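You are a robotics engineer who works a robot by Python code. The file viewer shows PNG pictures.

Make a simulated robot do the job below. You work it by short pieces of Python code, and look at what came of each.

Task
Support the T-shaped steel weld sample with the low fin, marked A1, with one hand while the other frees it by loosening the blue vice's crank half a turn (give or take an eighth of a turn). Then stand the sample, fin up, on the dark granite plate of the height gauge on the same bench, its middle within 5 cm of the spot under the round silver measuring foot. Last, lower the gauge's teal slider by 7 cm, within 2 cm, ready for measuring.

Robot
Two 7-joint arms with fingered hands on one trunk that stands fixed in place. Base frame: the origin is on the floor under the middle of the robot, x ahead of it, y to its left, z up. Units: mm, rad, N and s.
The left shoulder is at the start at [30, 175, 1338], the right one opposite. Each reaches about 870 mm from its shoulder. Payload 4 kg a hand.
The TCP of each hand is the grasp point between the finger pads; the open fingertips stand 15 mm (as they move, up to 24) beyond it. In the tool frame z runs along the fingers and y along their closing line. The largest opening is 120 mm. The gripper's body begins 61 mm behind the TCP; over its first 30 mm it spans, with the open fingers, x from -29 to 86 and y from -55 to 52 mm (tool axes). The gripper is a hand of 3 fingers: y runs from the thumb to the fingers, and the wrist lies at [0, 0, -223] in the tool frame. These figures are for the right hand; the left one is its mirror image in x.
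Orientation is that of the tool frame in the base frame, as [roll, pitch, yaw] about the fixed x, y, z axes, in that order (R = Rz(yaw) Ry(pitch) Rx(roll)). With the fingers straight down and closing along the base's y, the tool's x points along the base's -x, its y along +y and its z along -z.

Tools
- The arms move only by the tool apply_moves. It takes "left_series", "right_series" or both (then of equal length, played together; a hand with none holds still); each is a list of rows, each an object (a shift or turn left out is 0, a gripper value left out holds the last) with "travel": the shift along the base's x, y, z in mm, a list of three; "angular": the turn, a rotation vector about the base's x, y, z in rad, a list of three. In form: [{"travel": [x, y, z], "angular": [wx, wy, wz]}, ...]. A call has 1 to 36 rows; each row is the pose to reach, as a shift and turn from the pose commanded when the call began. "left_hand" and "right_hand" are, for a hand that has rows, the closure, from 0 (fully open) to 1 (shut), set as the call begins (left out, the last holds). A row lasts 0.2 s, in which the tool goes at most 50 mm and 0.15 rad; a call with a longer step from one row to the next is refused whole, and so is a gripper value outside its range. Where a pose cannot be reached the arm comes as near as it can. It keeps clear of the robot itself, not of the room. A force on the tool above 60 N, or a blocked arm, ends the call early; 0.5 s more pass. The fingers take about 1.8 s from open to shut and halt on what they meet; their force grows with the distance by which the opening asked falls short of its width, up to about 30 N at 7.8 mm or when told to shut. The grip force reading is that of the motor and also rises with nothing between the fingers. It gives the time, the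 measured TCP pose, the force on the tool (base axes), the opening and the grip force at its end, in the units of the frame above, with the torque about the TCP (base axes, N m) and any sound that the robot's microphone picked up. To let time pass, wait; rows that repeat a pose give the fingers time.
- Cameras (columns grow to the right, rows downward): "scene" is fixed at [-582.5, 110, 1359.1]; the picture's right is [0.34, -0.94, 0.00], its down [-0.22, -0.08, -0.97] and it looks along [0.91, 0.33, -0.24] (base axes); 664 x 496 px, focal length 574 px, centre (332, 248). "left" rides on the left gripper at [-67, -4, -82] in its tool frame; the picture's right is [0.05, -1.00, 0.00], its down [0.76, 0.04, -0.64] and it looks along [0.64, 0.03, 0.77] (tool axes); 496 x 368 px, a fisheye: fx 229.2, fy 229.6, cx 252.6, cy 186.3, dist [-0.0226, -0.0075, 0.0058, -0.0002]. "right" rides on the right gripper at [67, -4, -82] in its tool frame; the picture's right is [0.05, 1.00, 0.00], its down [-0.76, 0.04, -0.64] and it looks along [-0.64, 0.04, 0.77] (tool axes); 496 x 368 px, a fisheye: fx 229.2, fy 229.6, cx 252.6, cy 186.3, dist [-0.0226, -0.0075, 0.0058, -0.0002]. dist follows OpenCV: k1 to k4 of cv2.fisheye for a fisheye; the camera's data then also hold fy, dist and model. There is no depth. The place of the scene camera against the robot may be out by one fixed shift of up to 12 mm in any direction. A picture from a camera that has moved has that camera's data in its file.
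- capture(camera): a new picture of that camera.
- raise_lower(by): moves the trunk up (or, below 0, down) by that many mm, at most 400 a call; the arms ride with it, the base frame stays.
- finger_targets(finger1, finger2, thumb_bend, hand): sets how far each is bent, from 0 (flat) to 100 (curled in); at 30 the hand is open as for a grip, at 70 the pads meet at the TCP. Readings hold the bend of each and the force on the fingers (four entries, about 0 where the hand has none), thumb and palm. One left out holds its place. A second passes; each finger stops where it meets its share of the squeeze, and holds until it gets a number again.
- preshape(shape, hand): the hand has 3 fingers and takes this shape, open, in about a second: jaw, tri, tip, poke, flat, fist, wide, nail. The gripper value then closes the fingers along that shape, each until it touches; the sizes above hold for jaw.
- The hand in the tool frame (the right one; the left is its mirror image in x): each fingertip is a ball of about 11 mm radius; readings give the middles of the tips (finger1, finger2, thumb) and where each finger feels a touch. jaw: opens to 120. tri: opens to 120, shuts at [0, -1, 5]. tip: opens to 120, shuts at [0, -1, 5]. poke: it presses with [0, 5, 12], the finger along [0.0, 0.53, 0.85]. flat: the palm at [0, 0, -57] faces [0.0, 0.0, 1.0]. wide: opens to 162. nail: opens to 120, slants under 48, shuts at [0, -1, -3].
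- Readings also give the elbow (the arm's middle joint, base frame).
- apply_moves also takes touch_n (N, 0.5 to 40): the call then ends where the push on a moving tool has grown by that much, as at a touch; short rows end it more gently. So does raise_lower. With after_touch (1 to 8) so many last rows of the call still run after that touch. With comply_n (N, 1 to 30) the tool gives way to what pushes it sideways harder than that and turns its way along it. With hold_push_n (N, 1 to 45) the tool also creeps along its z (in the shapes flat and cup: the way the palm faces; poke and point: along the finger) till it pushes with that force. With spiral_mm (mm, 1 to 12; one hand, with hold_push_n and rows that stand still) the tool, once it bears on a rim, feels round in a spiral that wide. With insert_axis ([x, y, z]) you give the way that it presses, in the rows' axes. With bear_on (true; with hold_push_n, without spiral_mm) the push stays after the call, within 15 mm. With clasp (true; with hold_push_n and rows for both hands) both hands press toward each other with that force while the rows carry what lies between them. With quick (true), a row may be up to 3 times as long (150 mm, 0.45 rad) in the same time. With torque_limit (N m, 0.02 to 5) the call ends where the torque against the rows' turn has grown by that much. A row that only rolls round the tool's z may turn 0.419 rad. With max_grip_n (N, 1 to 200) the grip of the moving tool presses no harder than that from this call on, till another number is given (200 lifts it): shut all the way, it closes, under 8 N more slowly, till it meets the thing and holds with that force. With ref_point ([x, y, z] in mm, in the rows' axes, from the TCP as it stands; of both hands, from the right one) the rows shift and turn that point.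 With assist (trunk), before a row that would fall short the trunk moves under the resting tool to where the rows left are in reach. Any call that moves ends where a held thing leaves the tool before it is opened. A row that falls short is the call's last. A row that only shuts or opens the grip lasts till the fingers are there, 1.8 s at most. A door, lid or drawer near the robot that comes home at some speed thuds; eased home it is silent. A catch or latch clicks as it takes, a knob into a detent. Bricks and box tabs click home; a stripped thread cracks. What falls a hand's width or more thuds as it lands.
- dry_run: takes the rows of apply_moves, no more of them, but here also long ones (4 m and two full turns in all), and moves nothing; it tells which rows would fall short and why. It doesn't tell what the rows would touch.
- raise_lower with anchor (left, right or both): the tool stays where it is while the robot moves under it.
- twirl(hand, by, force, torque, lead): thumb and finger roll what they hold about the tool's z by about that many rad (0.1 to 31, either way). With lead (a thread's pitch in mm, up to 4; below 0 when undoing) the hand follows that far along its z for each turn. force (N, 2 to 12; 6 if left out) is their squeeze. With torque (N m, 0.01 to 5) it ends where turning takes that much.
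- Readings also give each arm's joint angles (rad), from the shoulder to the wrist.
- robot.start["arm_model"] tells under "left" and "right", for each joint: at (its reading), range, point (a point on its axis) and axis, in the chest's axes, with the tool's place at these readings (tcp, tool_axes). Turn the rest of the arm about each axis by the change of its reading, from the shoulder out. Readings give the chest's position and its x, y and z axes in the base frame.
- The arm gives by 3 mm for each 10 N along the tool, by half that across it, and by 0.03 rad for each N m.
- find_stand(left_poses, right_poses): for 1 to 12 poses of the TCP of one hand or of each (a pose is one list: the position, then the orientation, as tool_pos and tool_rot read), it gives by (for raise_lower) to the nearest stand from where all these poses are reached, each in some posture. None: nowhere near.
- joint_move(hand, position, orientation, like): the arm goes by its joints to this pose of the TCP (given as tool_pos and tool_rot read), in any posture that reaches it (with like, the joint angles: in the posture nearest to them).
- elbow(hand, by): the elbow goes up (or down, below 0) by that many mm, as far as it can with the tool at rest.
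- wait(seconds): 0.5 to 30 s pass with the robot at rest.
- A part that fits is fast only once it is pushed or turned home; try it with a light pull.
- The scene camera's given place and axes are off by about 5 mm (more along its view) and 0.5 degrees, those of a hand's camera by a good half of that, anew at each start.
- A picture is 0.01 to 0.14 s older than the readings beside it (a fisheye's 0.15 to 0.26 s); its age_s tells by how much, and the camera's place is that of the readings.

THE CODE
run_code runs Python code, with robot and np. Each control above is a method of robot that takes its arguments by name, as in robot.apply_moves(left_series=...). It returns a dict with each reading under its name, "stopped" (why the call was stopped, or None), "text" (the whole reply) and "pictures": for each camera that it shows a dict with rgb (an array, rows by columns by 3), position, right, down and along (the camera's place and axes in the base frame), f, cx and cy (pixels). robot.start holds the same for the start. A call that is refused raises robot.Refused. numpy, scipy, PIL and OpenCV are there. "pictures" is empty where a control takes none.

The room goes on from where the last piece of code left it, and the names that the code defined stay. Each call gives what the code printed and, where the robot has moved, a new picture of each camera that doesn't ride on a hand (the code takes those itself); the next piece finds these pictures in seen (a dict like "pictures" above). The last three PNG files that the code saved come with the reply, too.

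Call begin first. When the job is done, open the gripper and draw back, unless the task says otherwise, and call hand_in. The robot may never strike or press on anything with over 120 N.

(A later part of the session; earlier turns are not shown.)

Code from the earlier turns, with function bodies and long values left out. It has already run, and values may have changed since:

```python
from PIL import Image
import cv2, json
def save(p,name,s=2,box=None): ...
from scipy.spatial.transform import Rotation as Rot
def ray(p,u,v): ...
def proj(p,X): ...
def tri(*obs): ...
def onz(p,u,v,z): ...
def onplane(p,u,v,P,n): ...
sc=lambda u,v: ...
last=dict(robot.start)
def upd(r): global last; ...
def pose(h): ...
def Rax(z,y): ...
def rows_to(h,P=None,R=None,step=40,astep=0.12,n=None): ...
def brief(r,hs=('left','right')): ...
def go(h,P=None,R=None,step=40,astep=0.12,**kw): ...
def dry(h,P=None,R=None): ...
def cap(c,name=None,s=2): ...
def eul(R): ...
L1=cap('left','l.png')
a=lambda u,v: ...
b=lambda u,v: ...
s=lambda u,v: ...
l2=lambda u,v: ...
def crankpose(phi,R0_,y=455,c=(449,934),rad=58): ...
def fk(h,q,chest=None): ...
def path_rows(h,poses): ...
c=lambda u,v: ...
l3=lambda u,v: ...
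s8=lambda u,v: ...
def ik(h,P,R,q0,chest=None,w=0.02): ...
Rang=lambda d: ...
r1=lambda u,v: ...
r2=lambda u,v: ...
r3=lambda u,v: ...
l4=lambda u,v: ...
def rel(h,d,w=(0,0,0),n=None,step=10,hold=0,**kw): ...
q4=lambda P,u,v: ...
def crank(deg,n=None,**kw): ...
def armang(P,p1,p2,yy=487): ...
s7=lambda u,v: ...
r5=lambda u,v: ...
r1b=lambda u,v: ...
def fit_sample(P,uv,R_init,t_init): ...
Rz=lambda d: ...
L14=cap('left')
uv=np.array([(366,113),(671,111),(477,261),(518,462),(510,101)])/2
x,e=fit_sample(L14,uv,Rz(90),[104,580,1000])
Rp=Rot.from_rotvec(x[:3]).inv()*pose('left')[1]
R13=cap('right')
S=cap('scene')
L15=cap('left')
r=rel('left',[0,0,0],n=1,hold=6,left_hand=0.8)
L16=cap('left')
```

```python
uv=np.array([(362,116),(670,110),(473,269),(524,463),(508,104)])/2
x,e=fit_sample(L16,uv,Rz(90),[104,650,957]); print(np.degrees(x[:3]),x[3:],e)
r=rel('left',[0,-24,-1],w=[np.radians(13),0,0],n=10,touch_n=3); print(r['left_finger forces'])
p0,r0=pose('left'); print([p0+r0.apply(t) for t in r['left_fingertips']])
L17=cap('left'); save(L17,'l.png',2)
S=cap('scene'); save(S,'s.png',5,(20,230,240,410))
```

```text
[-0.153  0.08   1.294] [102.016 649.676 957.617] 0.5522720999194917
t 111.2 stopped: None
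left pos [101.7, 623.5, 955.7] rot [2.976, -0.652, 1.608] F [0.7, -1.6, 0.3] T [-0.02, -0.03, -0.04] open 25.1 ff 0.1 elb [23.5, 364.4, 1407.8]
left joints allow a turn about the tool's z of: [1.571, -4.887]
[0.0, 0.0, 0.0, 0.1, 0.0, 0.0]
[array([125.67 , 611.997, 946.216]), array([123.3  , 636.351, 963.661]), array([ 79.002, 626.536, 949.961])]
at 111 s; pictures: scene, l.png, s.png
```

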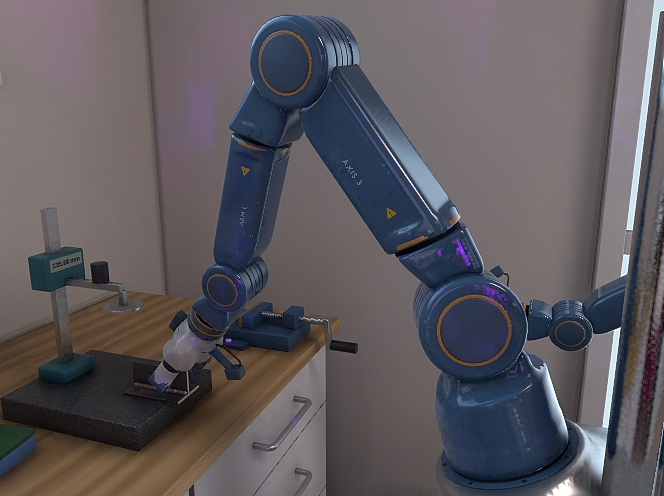

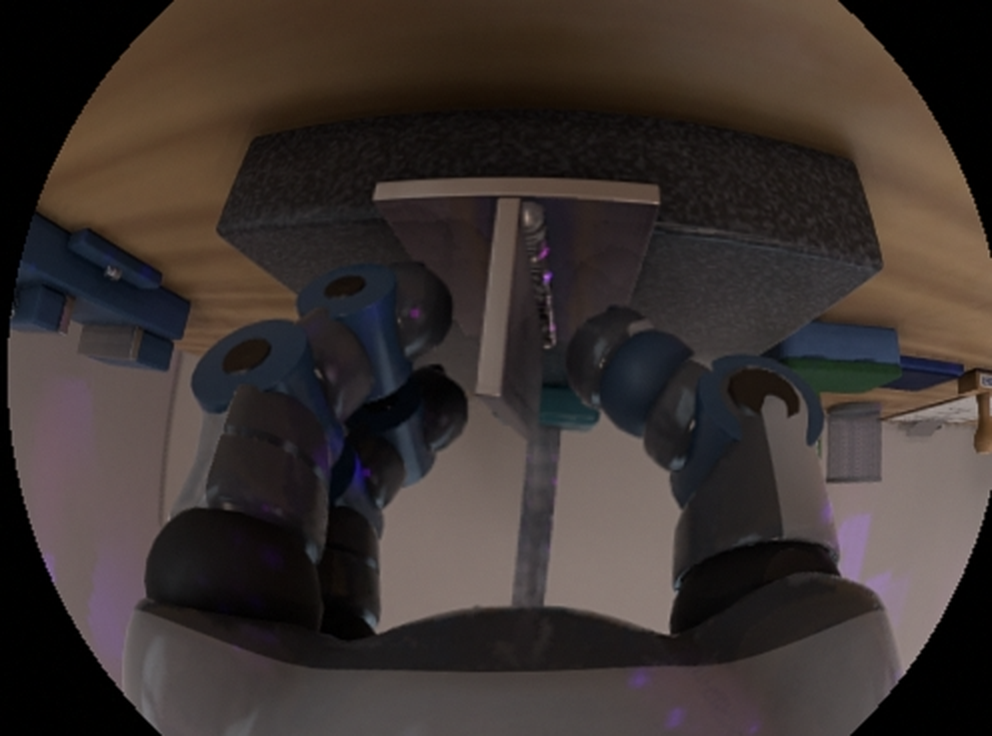

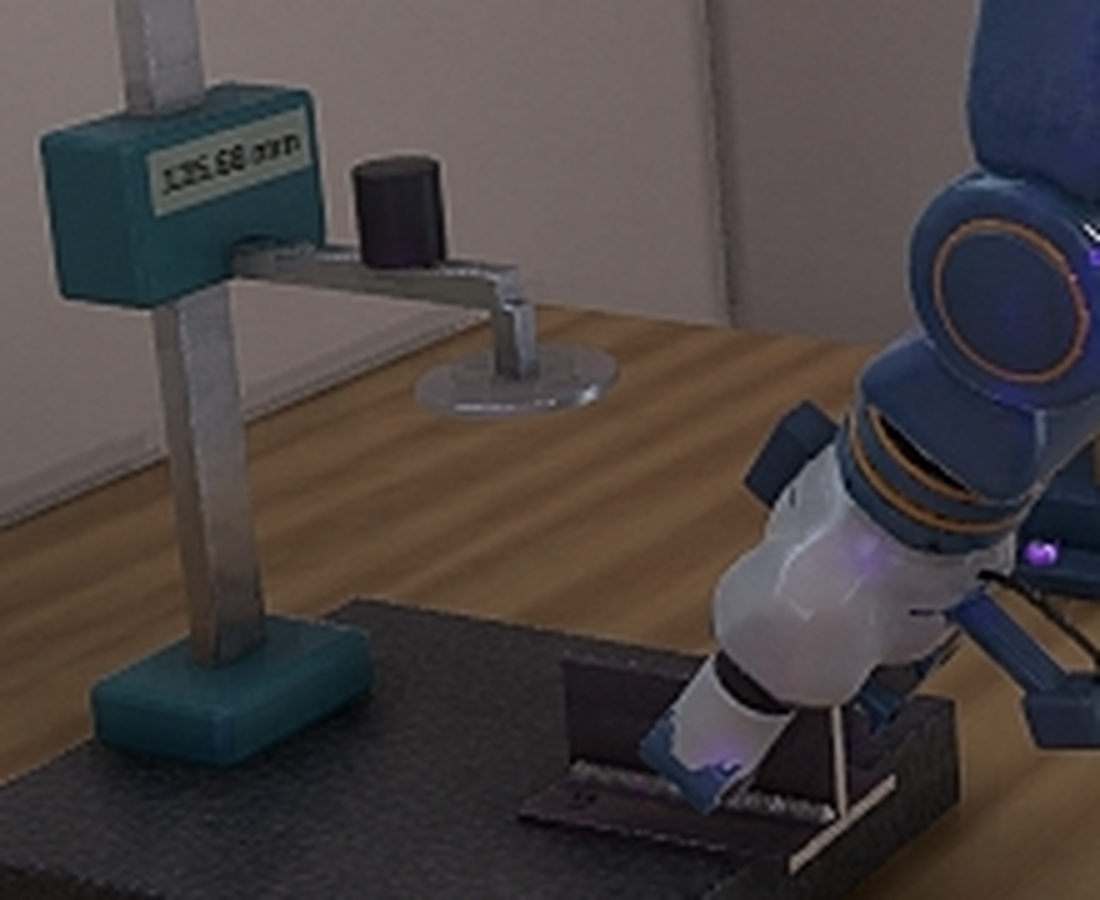

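```python
r=rel('left',[0,0,-2],n=2,touch_n=3)
r=rel('left',[0,0,0],n=1,hold=6,left_hand=1.0); print(r.get('left_mean force'),r['left_finger forces'],r['left_touch'])
r=rel('left',[0,0,5],n=4,hold=3); print(r.get('left_mean force'),r['left_finger forces'],r['left_touch'])
L18=cap('left'); save(L18,'l.png',2)
S=cap('scene'); save(S,'s.png',5,(20,230,240,410))
```

```text
t 111.9 stopped: None
left pos [102.6, 624.1, 954.2] rot [2.978, -0.652, 1.608] F [-0.7, -0.3, 0.0] T [0.01, 0.01, -0.04] open 25.1 ff 0.0 elb [20.7, 365.0, 1406.0]
left joints allow a turn about the tool's z of: [1.571, -4.887]
t 114.7 stopped: None
left pos [102.9, 624.1, 953.7] rot [2.976, -0.652, 1.608] F [0.0, -0.1, -0.6] T [0.04, -0.06, -0.05] open 2.0 ff 29.5 elb [20.7, 365.0, 1406.0]
left joints allow a turn about the tool's z of: [1.571, -4.887]
[0.27, -0.25, 0.07] [13.2, 14.4, 0.1, 0.0, 27.3, 0.0] [[-15.6, 1.3, 5.7], [15.2, 0.9, 6.2], [0.1, -2.6, 4.2]]
t 116.2 stopped: None
left pos [103.0, 624.7, 957.2] rot [2.979, -0.648, 1.608] F [-0.2, 0.1, -4.1] T [-0.08, 0.0, 0.0] open 2.0 ff 30.0 elb [20.8, 359.3, 1408.7]
left joints allow a turn about the tool's z of: [1.571, -4.887]
[-0.03, -0.04, -3.7] [13.3, 13.7, 0.0, 0.1, 27.1, 0.0] [[-15.1, 0.5, 5.3], [15.1, 2.4, 5.7], [0.2, -3.0, 4.2]]
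at 116 s; pictures: scene, l.png, s.png
```

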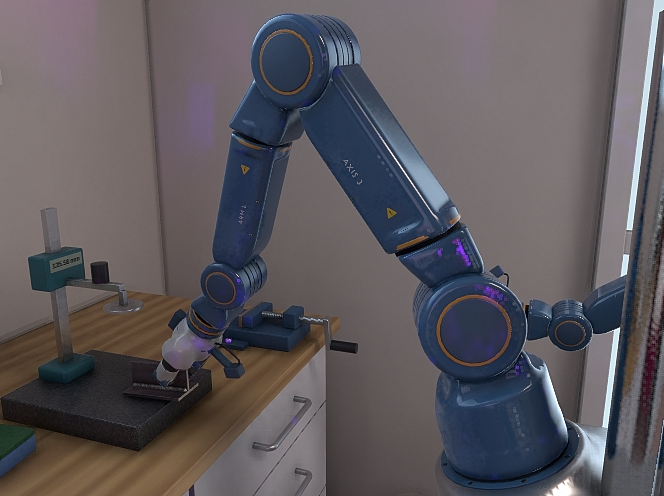

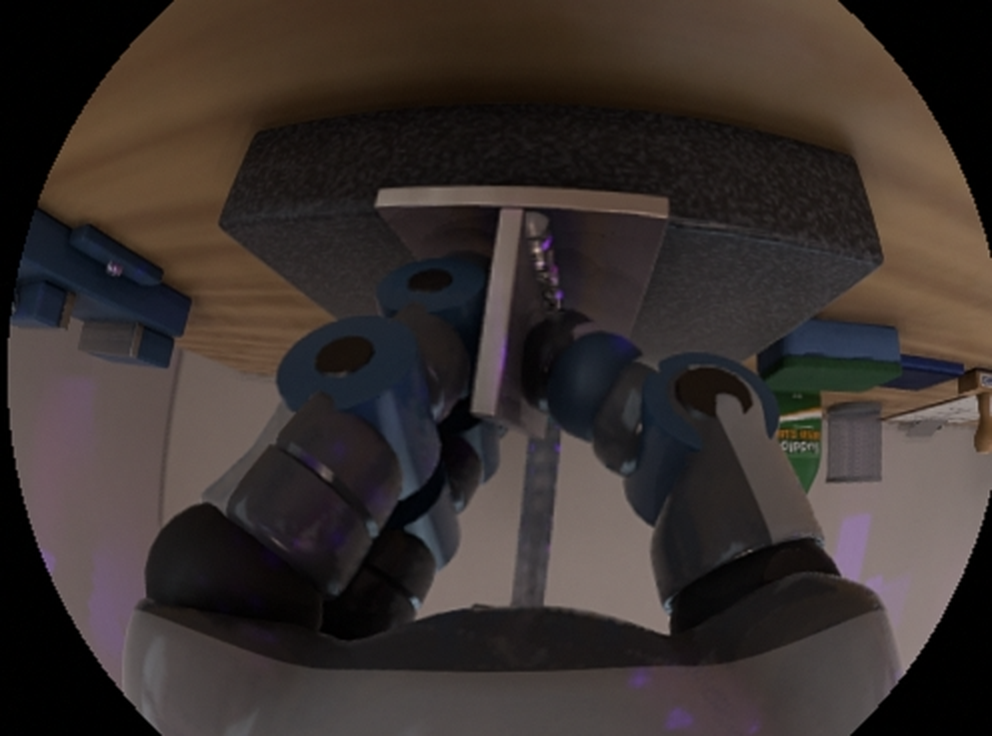

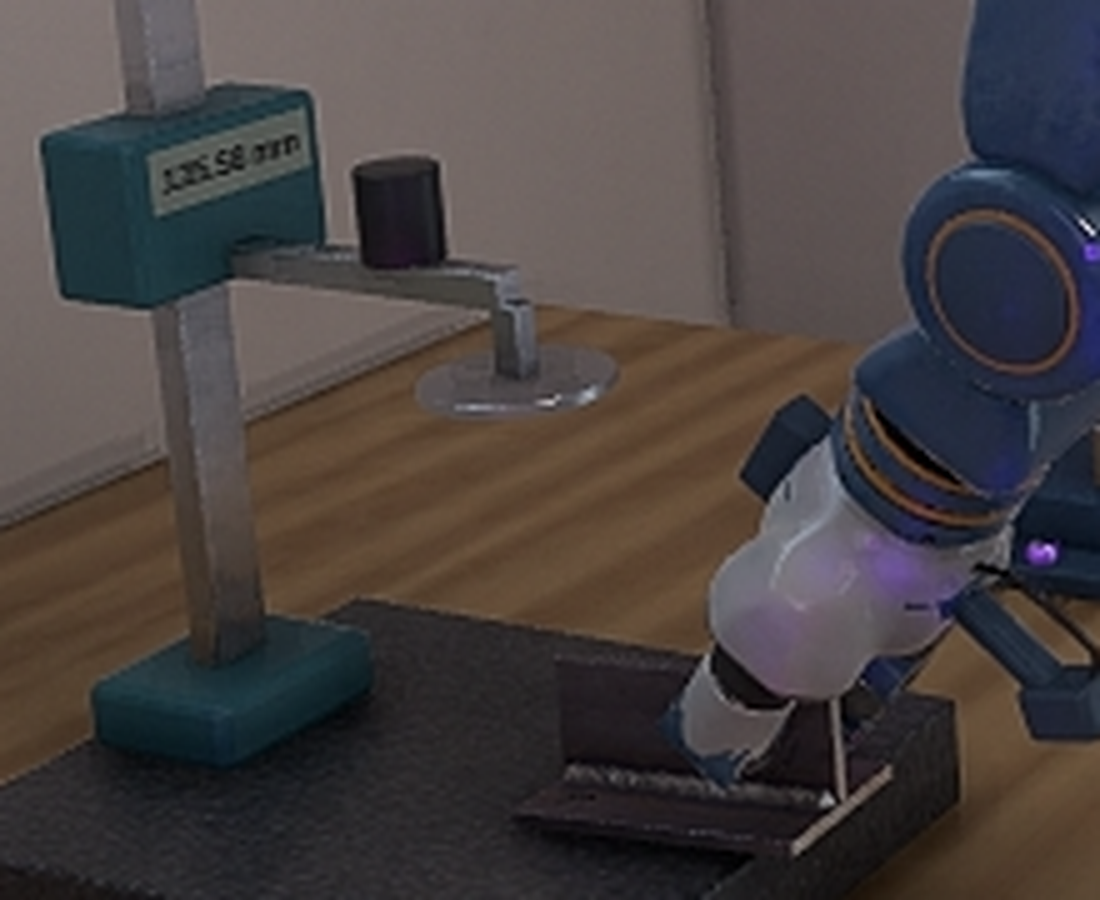

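```python
r=rel('left',[0,45,1],step=3,touch_n=3)
S=cap('scene'); save(S,'s.png',5,(20,230,240,410))
L19=cap('left'); save(L19,'l.png',2)
```

```text
t 119.9 stopped: None
left pos [103.3, 669.2, 959.1] rot [2.982, -0.651, 1.605] F [0.5, 0.4, -4.3] T [-0.1, 0.0, 0.0] open 2.3 ff 30.0 elb [23.5, 377.4, 1396.8]
left joints allow a turn about the tool's z of: [4.014, -5.236]
at 120 s; pictures: scene, s.png, l.png
```

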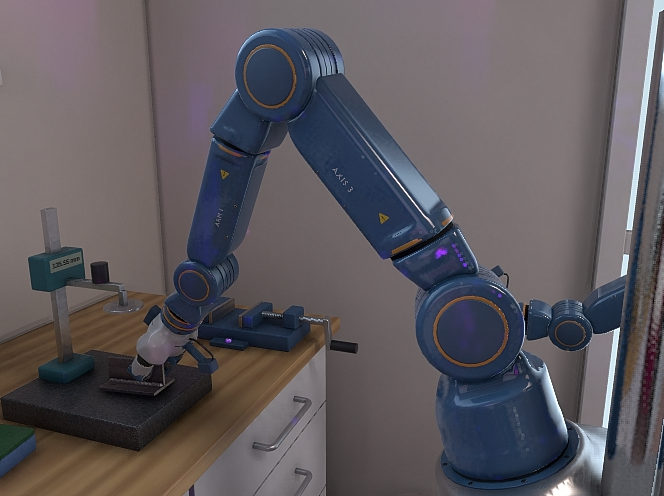

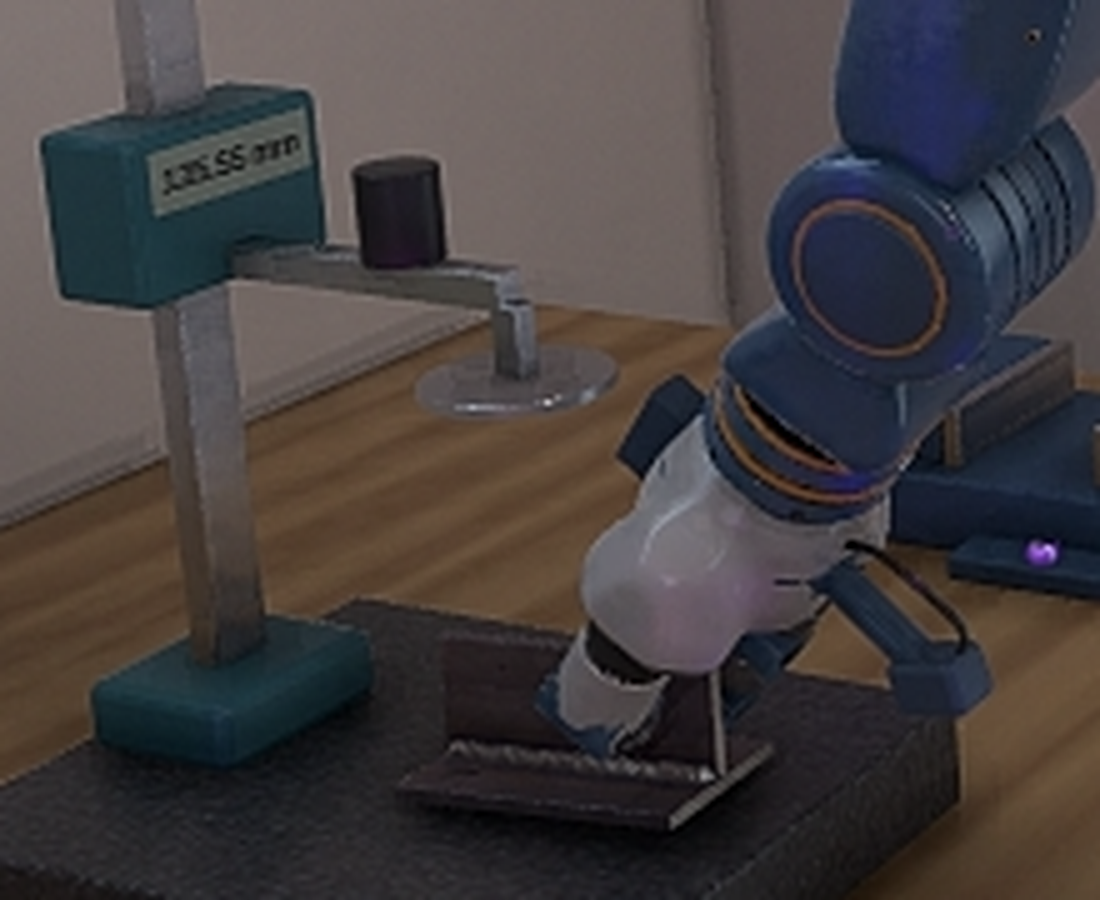

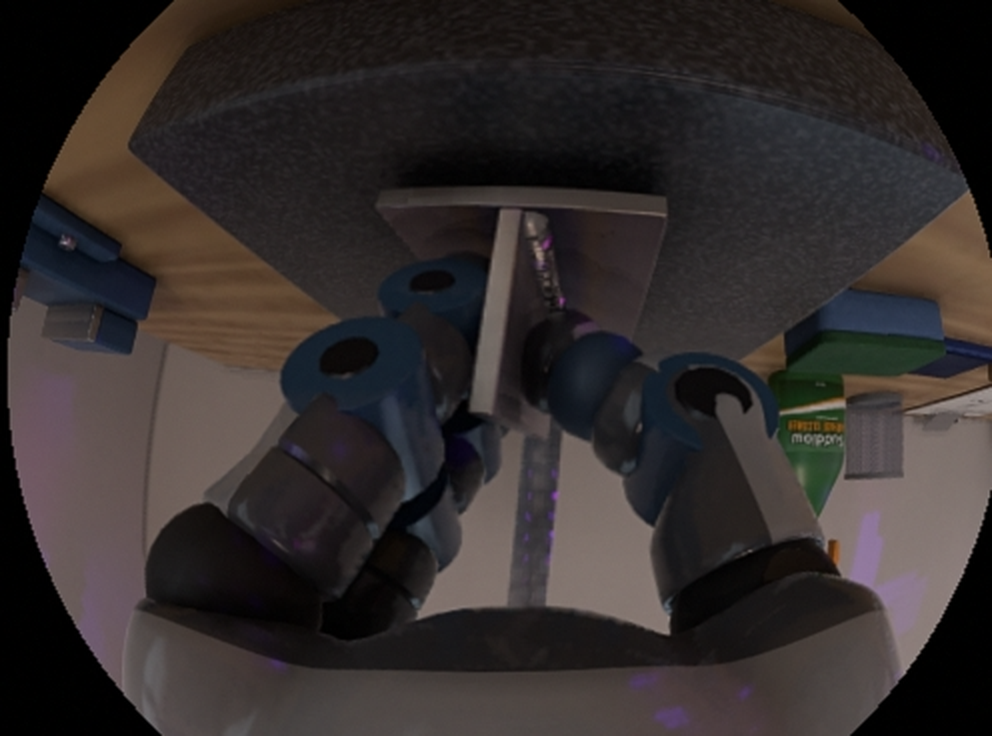

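```python
r=rel('left',[-1,6,-2],n=4,touch_n=3)
r=rel('left',[0,0,-10],step=1,touch_n=4.5)
r=upd(robot.wait(seconds=0.6)); print(r['left_mean force'],r['left_wrist_torque'],r['left_finger forces'])
```

```text
t 121.1 stopped: None
left pos [102.0, 675.2, 958.2] rot [2.982, -0.651, 1.605] F [0.8, 0.6, -3.7] T [-0.06, 0.0, -0.02] open 2.3 ff 30.1 elb [19.1, 380.8, 1394.4]
left joints allow a turn about the tool's z of: [4.014, -5.236]
t 123.0 stopped: stopped in row 7 (left hand): the force on the tool changed by as much as was asked; the commanded pose now lies on the row's line, as far along as the tool got
left pos [103.8, 675.2, 953.3] rot [2.981, -0.654, 1.607] F [0.8, -0.2, -1.8] T [-0.01, -0.03, 0.02] open 1.7 ff 30.6 elb [22.0, 384.6, 1391.5]
left joints allow a turn about the tool's z of: [4.014, -5.236]
stopped in row 7 (left hand): the force on the tool changed by as much as was asked; the commanded pose now lies on the row's line, as far along as the tool got
[0.14, -0.04, -1.92] [-0.03, -0.03, 0.05] [16.4, 14.8, 0.1, 0.0, 30.7, 0.0]
at 124 s; pictures: scene
```

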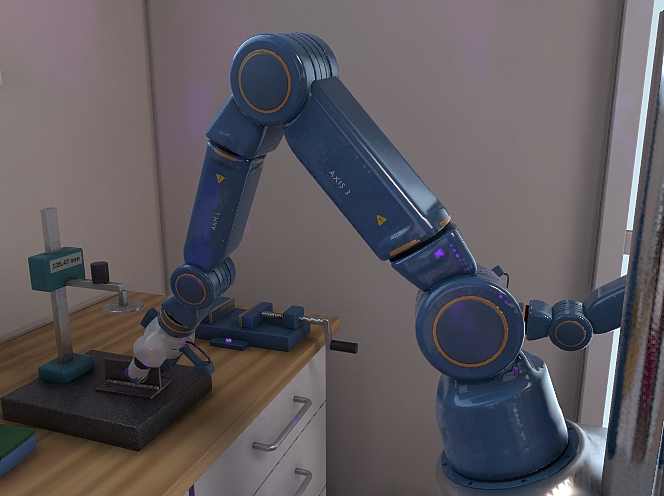

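```python
r=rel('left',[0,0,0],n=1,hold=6,left_hand=0.72); print(r.get('left_mean force'),r['left_finger forces'])
r=rel('left',[0,-50,25],step=5,touch_n=3)
r=rel('left',[0,-50,25],step=10,touch_n=3)
S=cap('scene'); save(S,'s.png',5,(20,230,240,410))
L20=cap('left'); save(L20,'l.png',2)
```

```text
t 126.1 stopped: None
left pos [104.1, 675.3, 953.0] rot [2.983, -0.654, 1.606] F [-0.1, -0.3, -0.2] T [0.02, 0.0, 0.02] open 32.2 ff 0.0 elb [22.0, 384.6, 1391.5]
left joints allow a turn about the tool's z of: [4.014, -5.236]
[0.04, -0.13, 0.09] [0.0, 0.0, 0.1, 0.0, 0.1, 0.1]
t 129.0 stopped: None
left pos [101.9, 625.2, 979.2] rot [2.983, -0.654, 1.606] F [-0.2, 0.3, -0.3] T [0.0, 0.02, 0.05] open 32.2 ff 0.1 elb [28.7, 343.1, 1422.6]
left joints allow a turn about the tool's z of: [1.571, -4.712]
t 131.6 stopped: None
left pos [100.7, 573.1, 1002.9] rot [2.983, -0.654, 1.606] F [-0.2, -0.1, 0.4] T [-0.01, 0.01, -0.04] open 32.2 ff 0.1 elb [43.1, 287.9, 1445.4]
left joints allow a turn about the tool's z of: [1.92, -6.283]
at 132 s; pictures: scene, s.png, l.png
```

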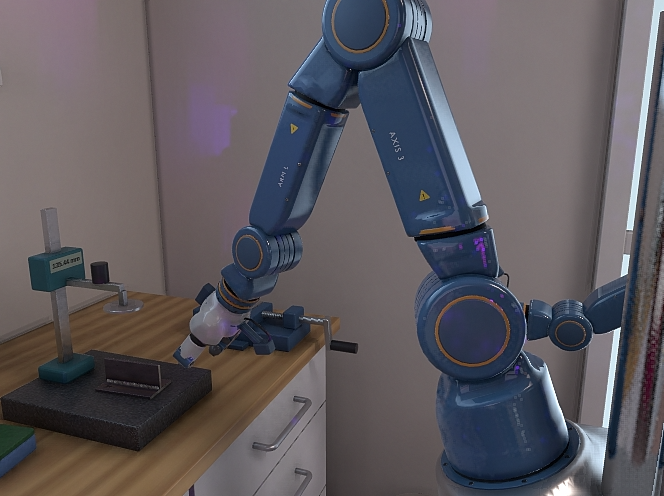

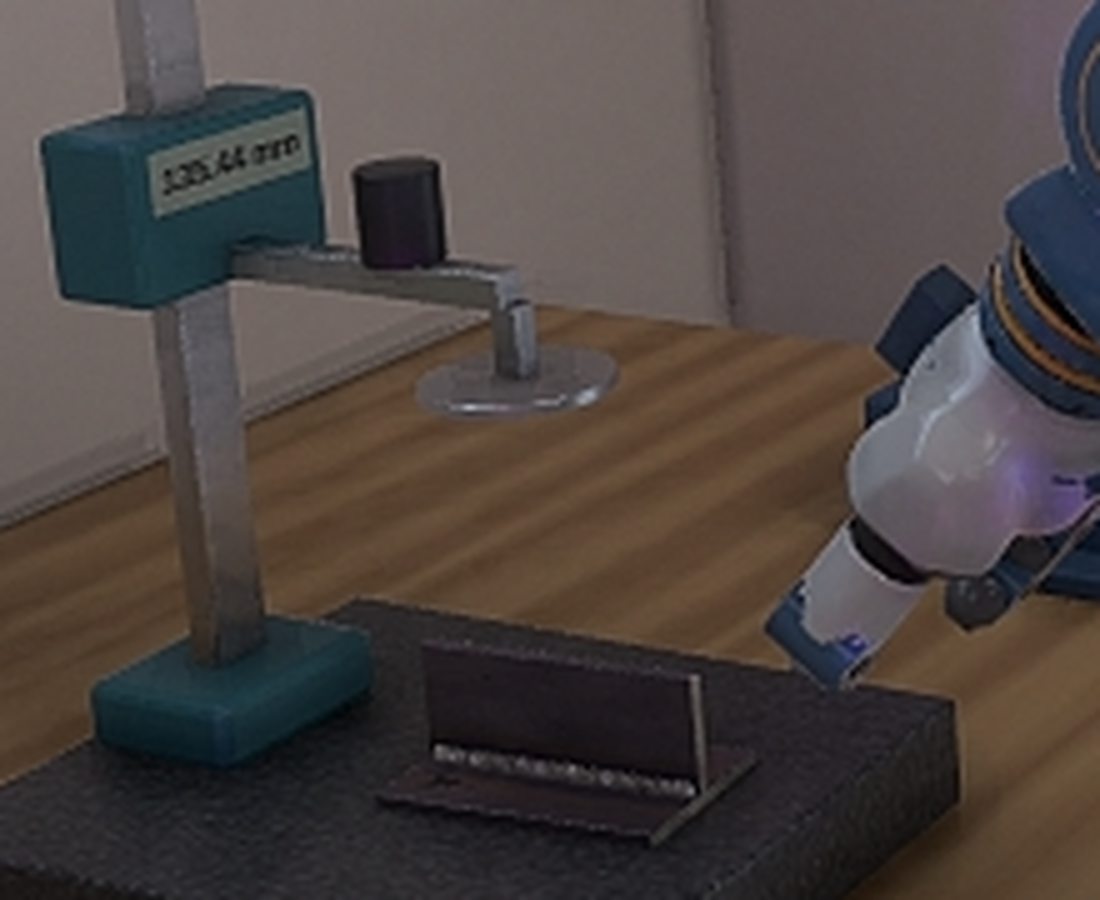

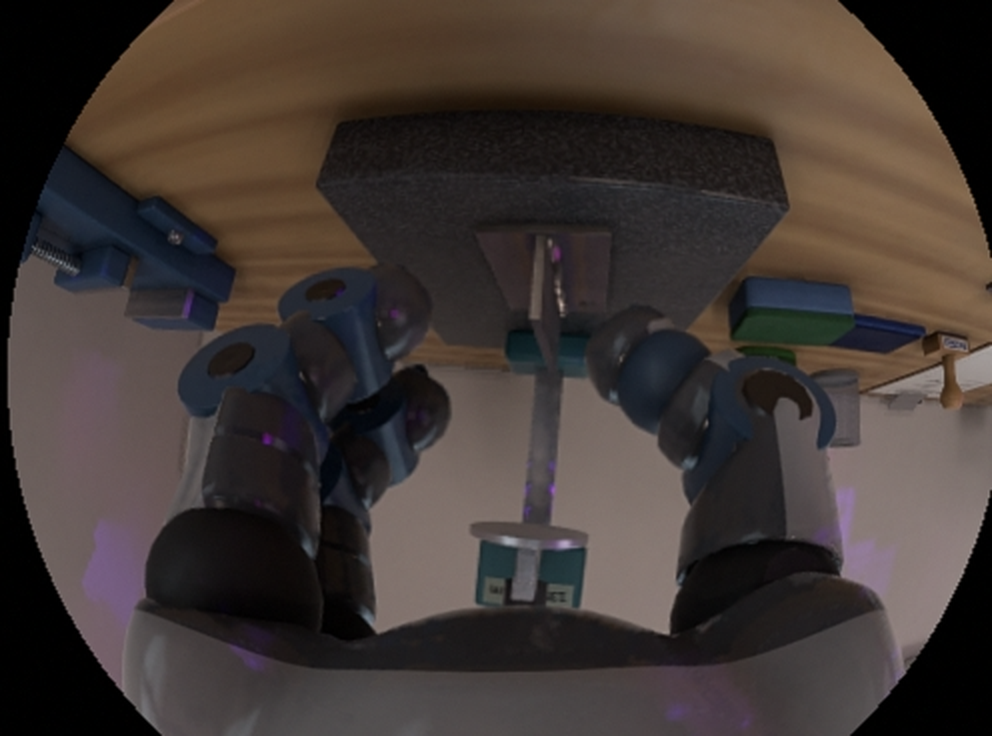

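```python
uv=np.array([(477,236),(611,238),(536,317),(551,369),(541,236)])/2
x,e=fit_sample(L20,uv,Rz(90),[104,700,957]); print('sample',np.degrees(x[:3]),x[3:],e)
t_=np.radians(12); Rk=Rax([0,np.sin(t_),-np.cos(t_)],[1,0,0])
go('left',[102,600,1170],Rk,step=25)
r=upd(robot.preshape(shape='tip',hand='left')); print(r['left_fingertips'],r['left_opening'])
r=rel('left',[0,0,0],n=1,hold=4,left_hand=0.55); print(r['left_fingertips'],r['left_opening'])
L21=cap('left'); save(L21,'a.png',2)
go('left',[102,700,1170],Rk,step=15,touch_n=4)
L22=cap('left'); save(L22,'l.png',2)
```

```text
sample [-0.794 -0.004  3.32 ] [ 98.613 705.748 954.215] 0.9238453325731371
t 133.5 stopped: None
left pos [104.6, 601.5, 1171.3] rot [3.135, -0.212, 1.571] F [-0.6, -1.0, 0.9] T [0.0, 0.04, -0.04] open 32.2 ff 0.1 elb [7.0, 264.9, 1454.3]
left joints allow a turn about the tool's z of: [1.92, -4.363]
[[-15.2, 68.7, 5.0], [15.6, 68.4, 6.5], [-0.4, -70.2, 4.5]] 118.0
t 136.8 stopped: None
left pos [104.6, 601.7, 1170.9] rot [3.135, -0.213, 1.571] F [-0.2, -0.6, -0.7] T [0.0, -0.02, -0.02] open 53.7 ff 0.1 elb [7.0, 264.9, 1454.3]
left joints allow a turn about the tool's z of: [1.92, -4.363]
[[-14.9, 37.2, 4.9], [15.1, 36.2, 4.7], [-0.3, -37.2, 4.0]] 53.7
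t 141.2 stopped: None
left pos [101.2, 701.2, 1170.8] rot [-3.139, -0.21, 1.568] F [-1.0, -1.8, 0.2] T [0.02, 0.0, -0.03] open 53.7 ff 0.1 elb [52.4, 353.6, 1415.8]
left joints allow a turn about the tool's z of: [1.571, -4.363]
at 141 s; pictures: scene, a.png, l.png
```

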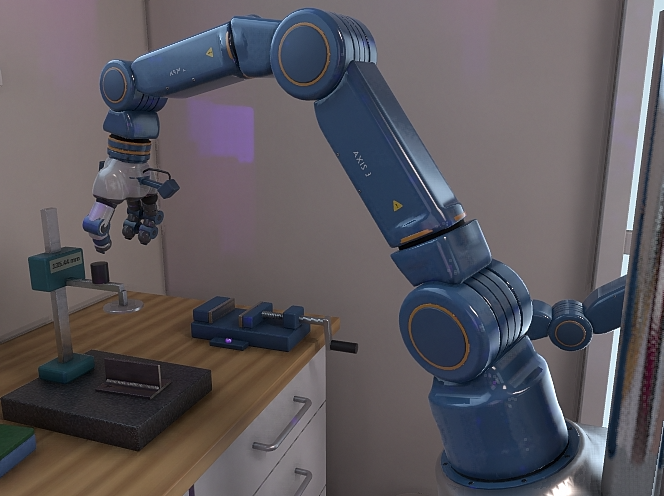

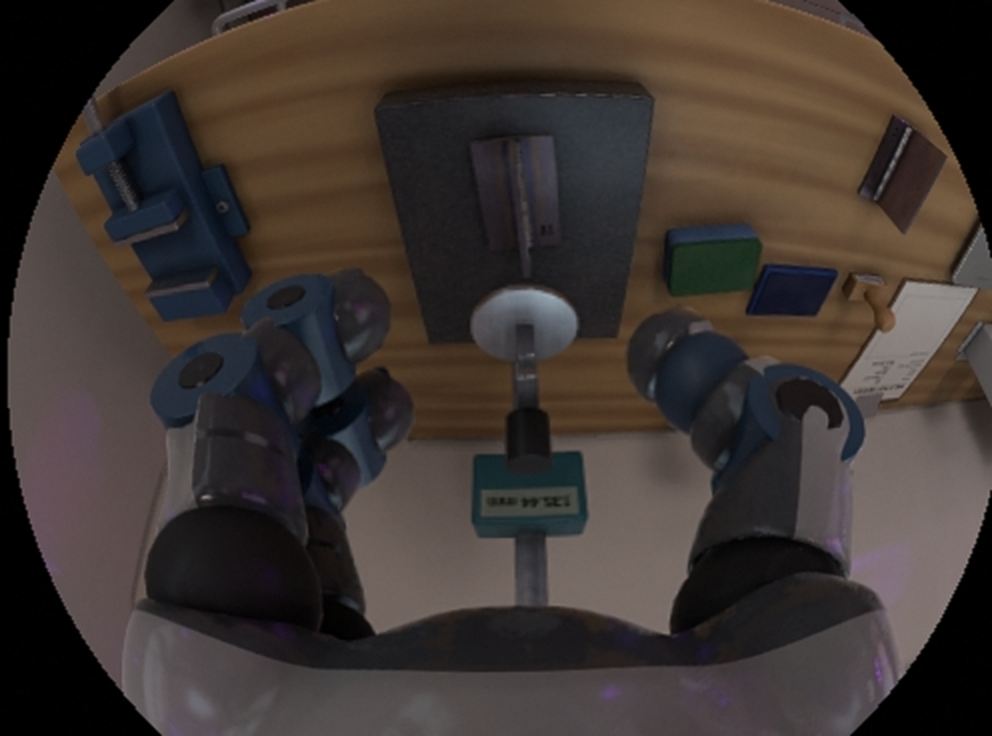

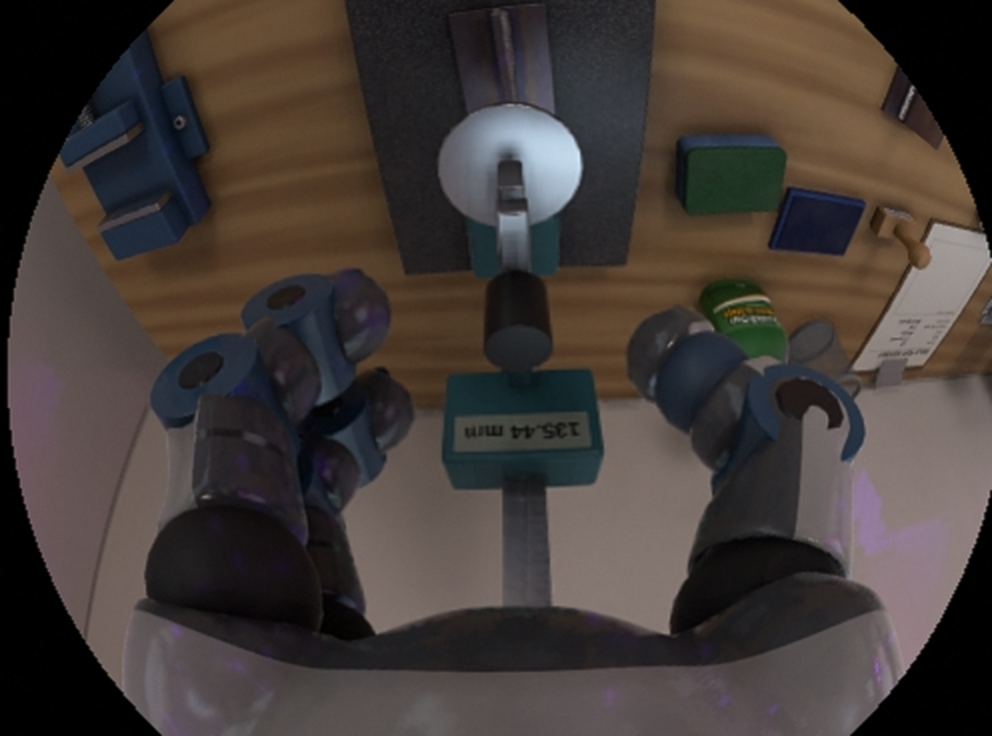

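```python
K,e=tri((L21,529/2,460/2),(L22,518/2,347/2)); print('knob top',K,e, tri((L21,529/2,460/2),(L22,518/2,347/2),s7(623,478)))
print('foot',tri((L21,524.5/2,323/2),(L22,510.5/2,165/2)))
print('knob dia',np.linalg.norm(onz(L22,484/2,347/2,K[2])-onz(L22,552/2,347/2,K[2])))
go('left',[K[0]+0.5,K[1]-1.5,1160],Rk,step=10,touch_n=4)
L23=cap('left'); save(L23,'l.png',2)
print(tri((L22,518/2,347/2),s7(623,478)))
```

```text
knob top [  98.198  749.291 1121.107] [0.3, 0.3] (array([  98.632,  738.647, 1126.953]), [0.4, 2.7, 2.4])
foot (array([  97.799,  703.638, 1059.414]), [0.5, 0.5])
knob dia 26.05963828230975
t 143.6 stopped: None
left pos [97.7, 748.0, 1158.4] rot [-3.138, -0.205, 1.577] F [0.7, -0.5, 0.3] T [0.01, -0.03, 0.0] open 53.7 ff 0.0 elb [65.8, 392.8, 1384.7]
left joints allow a turn about the tool's z of: [1.571, -4.712]
(array([  98.655,  738.701, 1127.176]), [2.5, 2.5])
at 144 s; pictures: scene, l.png
```

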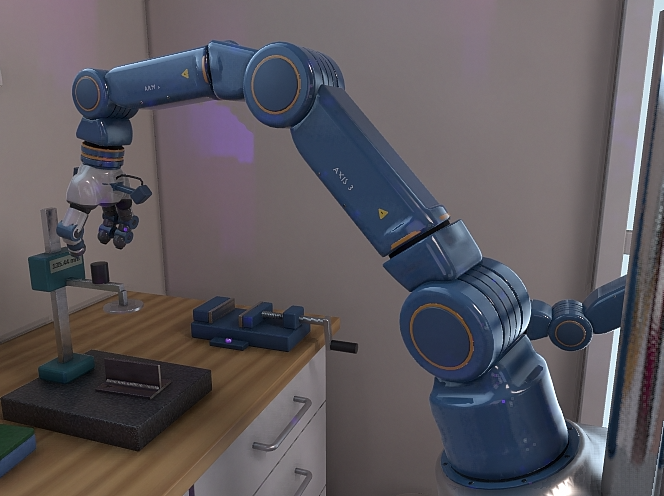

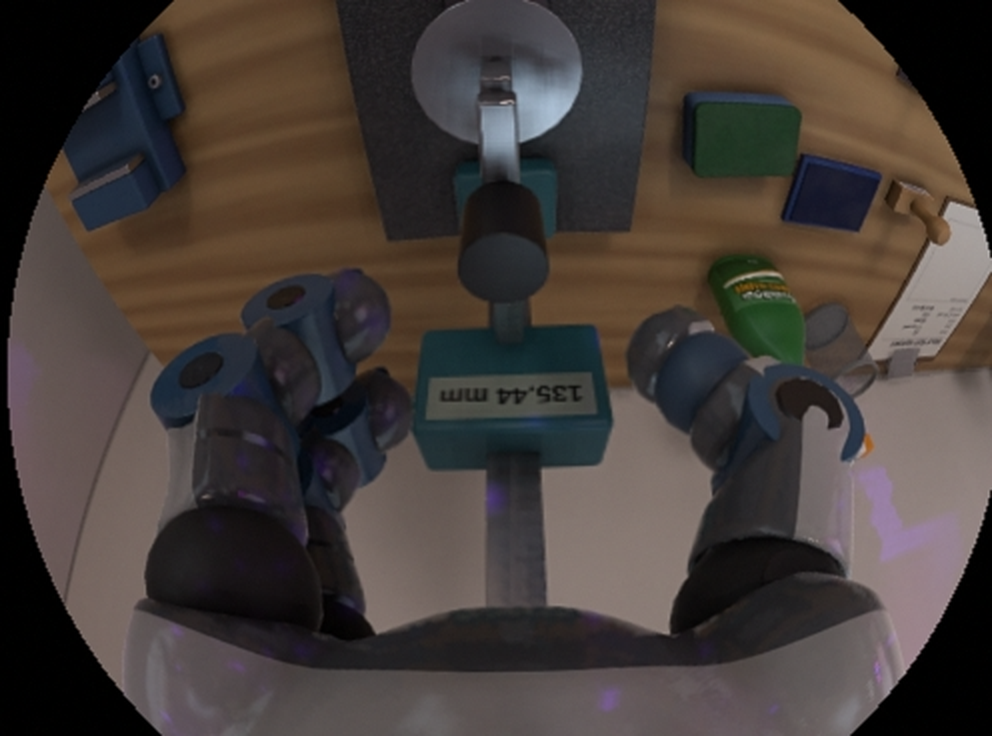

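```python
print(tri((L21,529/2,462/2),(L22,518/2,347/2),(L23,503.5/2,267/2)))
print(tri((L22,518/2,347/2),(L23,503.5/2,267/2)))
print(tri((L22,518/2,347/2),(L23,503.5/2,267/2),s7(623,478),r5(502,1112)))
for z in (1121,1125,1128): print(z,onz(L23,503.5/2,267/2,z),np.linalg.norm(onz(L23,458/2,267/2,z)-onz(L23,549/2,267/2,z)))
p0,r0=pose('left'); T=[p0+r0.apply(t) for t in last['left_fingertips']]; print(T,[proj(L23,t)*2 for t in T])
S=cap('scene'); im=cv2.resize(S['rgb'][170:320,20:170],None,fx=7,fy=7,interpolation=cv2.INTER_CUBIC).copy()
for X in T+[np.array([98.5,741,1126])]:
    u=(proj(S,X)-[20,170])*7; cv2.circle(im,(int(u[0]),int(u[1])),4,(0,255,0),-1)
Image.fromarray(im).save('s.png')
```

```text
(array([  98.34 ,  747.178, 1123.31 ]), [0.3, 0.6, 0.3])
(array([  98.256,  748.616, 1121.73 ]), [0.4, 0.4])
(array([ 100.217,  743.922, 1124.845]), [2.5, 2.4, 4.6, 2.1])
1121 [  98.659  749.248 1121.   ] 26.95821591057602
1125 [  98.544  746.046 1125.   ] 25.945700759005074
1128 [  98.458  743.645 1128.   ] 25.186314395326885
[array([ 134.966,  734.668, 1150.439]), array([ 133.784,  763.991, 1156.745]), array([  60.484,  748.262, 1154.554])] [array([350.171, 307.389]), array([380.772, 399.473]), array([656.795, 345.358])]
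at 144 s; pictures: s.png
```

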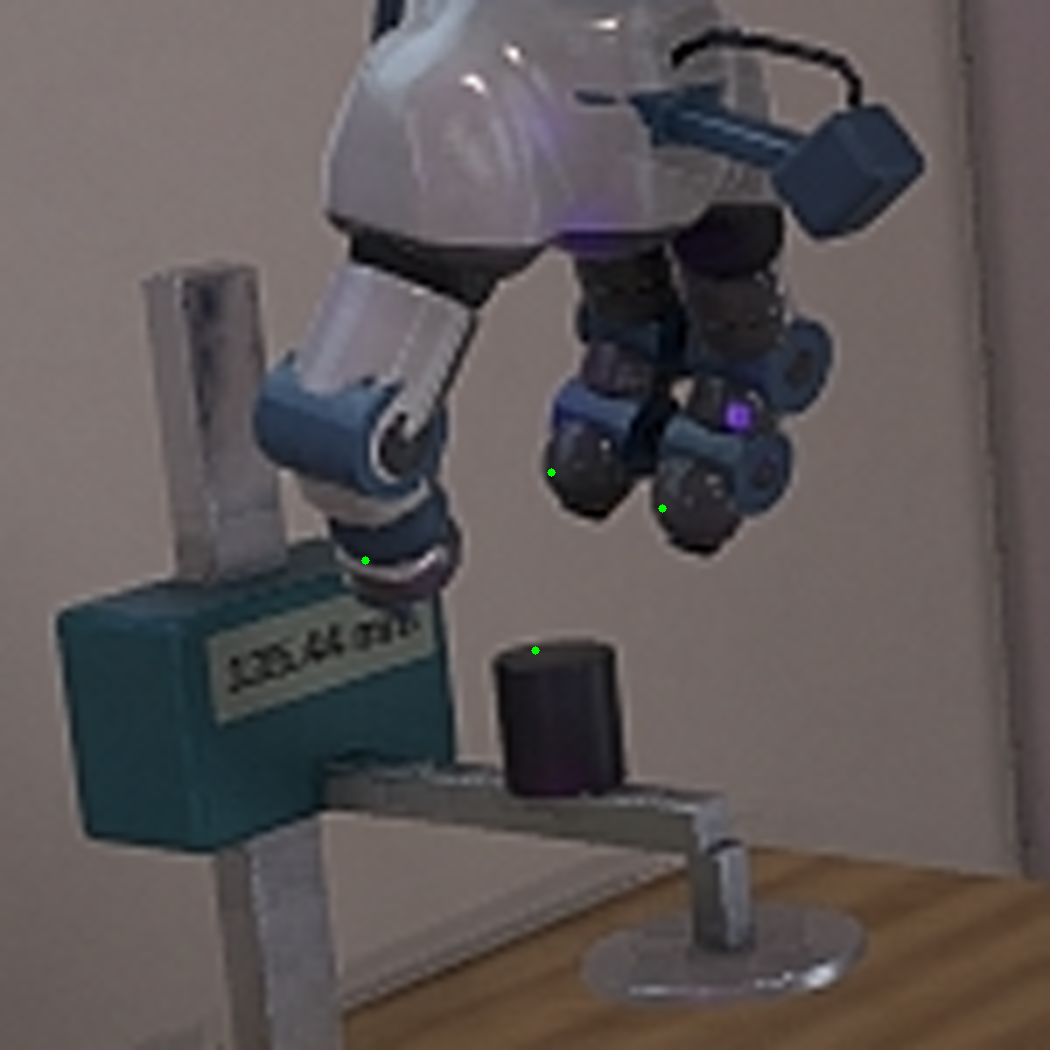

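```python
go('left',[98.5,744.5,1115],Rk,step=5,touch_n=3)
r=rel('left',[0,0,0],n=1,hold=8,left_hand=0.85,max_grip_n=12)
for k in ('left_finger forces','left_fingertips','left_touch','left_mean force'): print(k,r.get(k))
L24=cap('left'); save(L24,'l.png',2)
```

```text
t 145.9 stopped: None
left pos [98.5, 744.4, 1116.3] rot [3.137, -0.211, 1.57] F [-0.2, -0.5, -0.3] T [0.03, 0.0, -0.01] open 53.7 ff 0.2 elb [64.3, 395.3, 1384.2]
left joints allow a turn about the tool's z of: [1.571, -4.887]
t 149.2 stopped: None
left pos [98.2, 744.3, 1116.1] rot [3.137, -0.209, 1.57] F [-2.7, 0.1, -0.3] T [-0.01, 0.01, 0.02] open 20.3 ff 7.5 elb [64.3, 395.3, 1384.2]
left joints allow a turn about the tool's z of: [1.571, -4.887]
left_finger forces [0.1, 2.8, 0.0, 0.0, 5.4, 0.0]
left_fingertips [[-15.3, 17.5, 3.1], [15.8, 20.1, 3.7], [0.5, -20.1, 3.8]]
left_touch [None, [11.2, 11.7, 2.6], [2.0, -10.0, 3.5]]
left_mean force [-1.64, 0.14, 0.03]
at 149 s; pictures: scene, l.png
```

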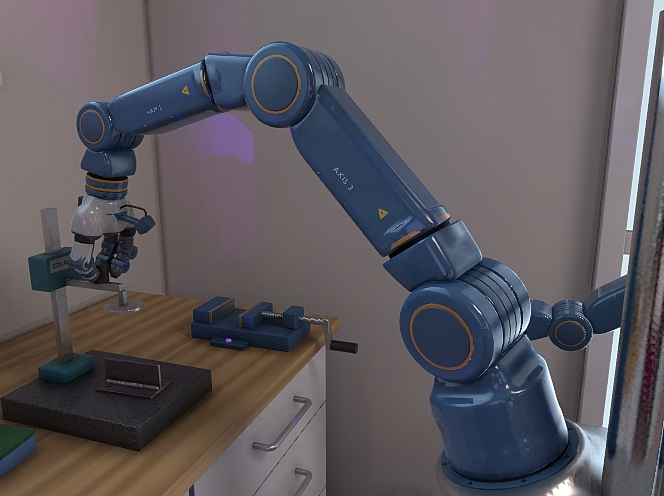

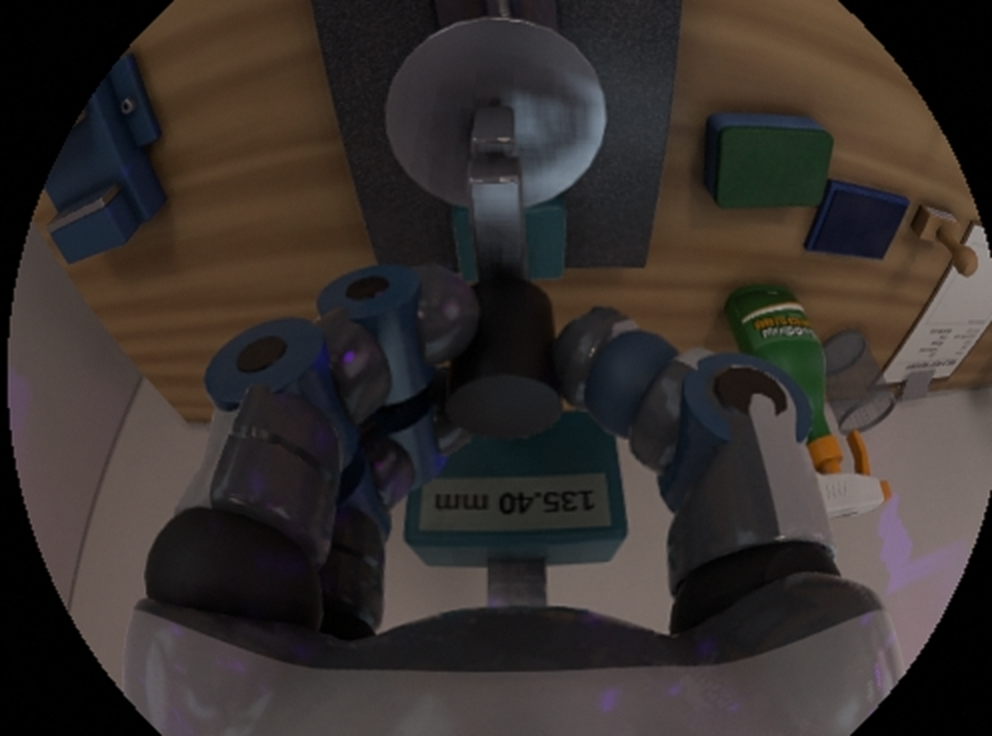

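```python
r=rel('left',[-1,3.5,0],n=3,hold=2)
r=rel('left',[0,0,0],n=1,hold=6,left_hand=0.92,max_grip_n=14)
for k in ('left_finger forces','left_fingertips','left_touch','left_mean force'): print(k,r.get(k))
L25=cap('left'); save(L25,'l.png',2)
```

```text
t 150.3 stopped: None
left pos [97.8, 746.7, 1114.7] rot [3.137, -0.209, 1.57] F [-2.4, -2.1, 0.5] T [-0.02, -0.01, -0.02] open 19.3 ff 3.8 elb [66.4, 398.3, 1382.3]
left joints allow a turn about the tool's z of: [1.571, -4.887]
t 152.1 stopped: None
left pos [97.3, 746.9, 1114.2] rot [3.135, -0.207, 1.571] F [-2.8, -0.8, 0.3] T [-0.01, -0.04, 0.01] open 18.0 ff 14.4 elb [66.4, 398.3, 1382.3]
left joints allow a turn about the tool's z of: [1.571, -4.887]
left_finger forces [6.4, 4.4, 0.0, 0.1, 11.2, 0.0]
left_fingertips [[-17.7, 17.2, 3.1], [16.1, 15.7, 4.0], [0.0, -19.7, 2.4]]
left_touch [[-10.1, 11.8, 9.9], [9.2, 11.8, 2.1], [0.6, -10.8, 2.6]]
left_mean force [-2.62, -1.5, 0.12]
at 152 s; pictures: scene, l.png
```

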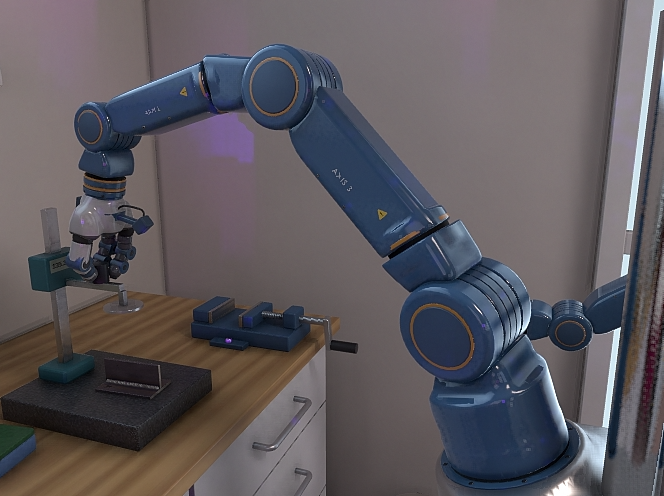

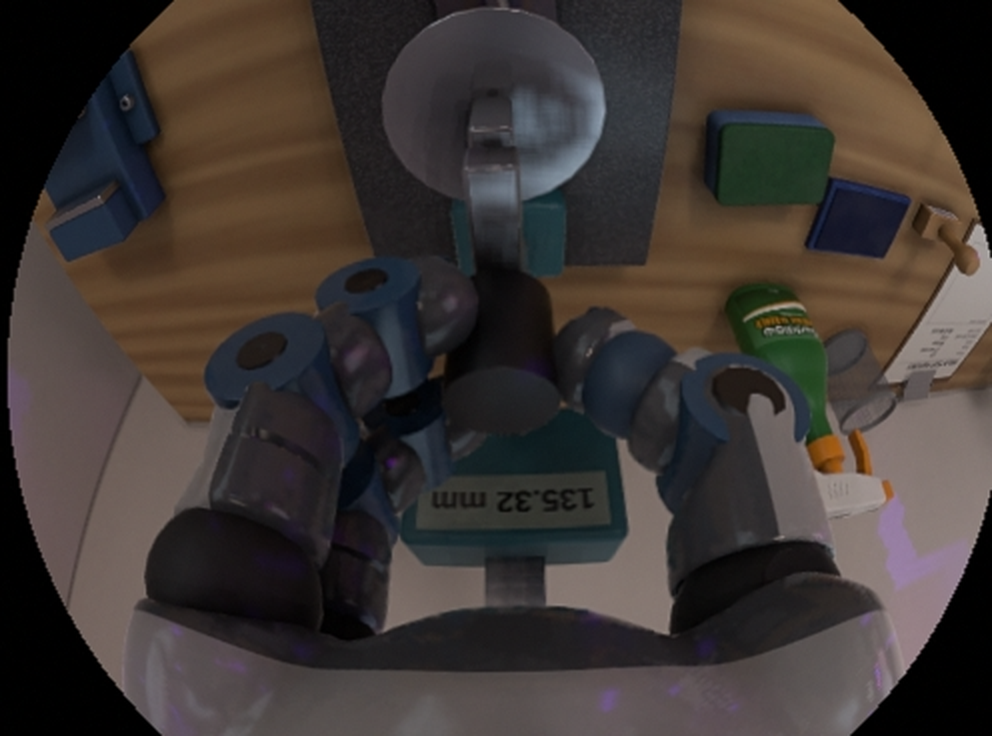

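```python
r=rel('left',[-1,0,-25],step=3,hold=2,touch_n=18)
for k in ('left_finger forces','left_fingertips','left_touch','left_mean force'): print(k,r.get(k))
L26=cap('left'); Image.fromarray(L26['rgb'][::-1,::-1]).resize((992,736),Image.LANCZOS).save('l.png')
```

```text
t 154.5 stopped: None
left pos [96.7, 746.5, 1092.5] rot [3.134, -0.207, 1.571] F [0.7, 1.8, 0.3] T [-0.06, -0.09, 0.0] open 18.1 ff 14.5 elb [66.1, 400.1, 1377.1]
left joints allow a turn about the tool's z of: [1.571, -4.887]
left_finger forces [9.3, 7.0, 0.0, 0.1, 9.1, 0.0]
left_fingertips [[-16.3, 16.8, 3.5], [15.7, 17.2, 3.9], [-0.4, -18.6, 2.0]]
left_touch [[-10.0, 13.3, 10.3], [9.9, 11.0, 1.9], [0.1, -8.8, 3.7]]
left_mean force [0.47, 1.25, 1.11]
at 155 s; pictures: scene, l.png
```

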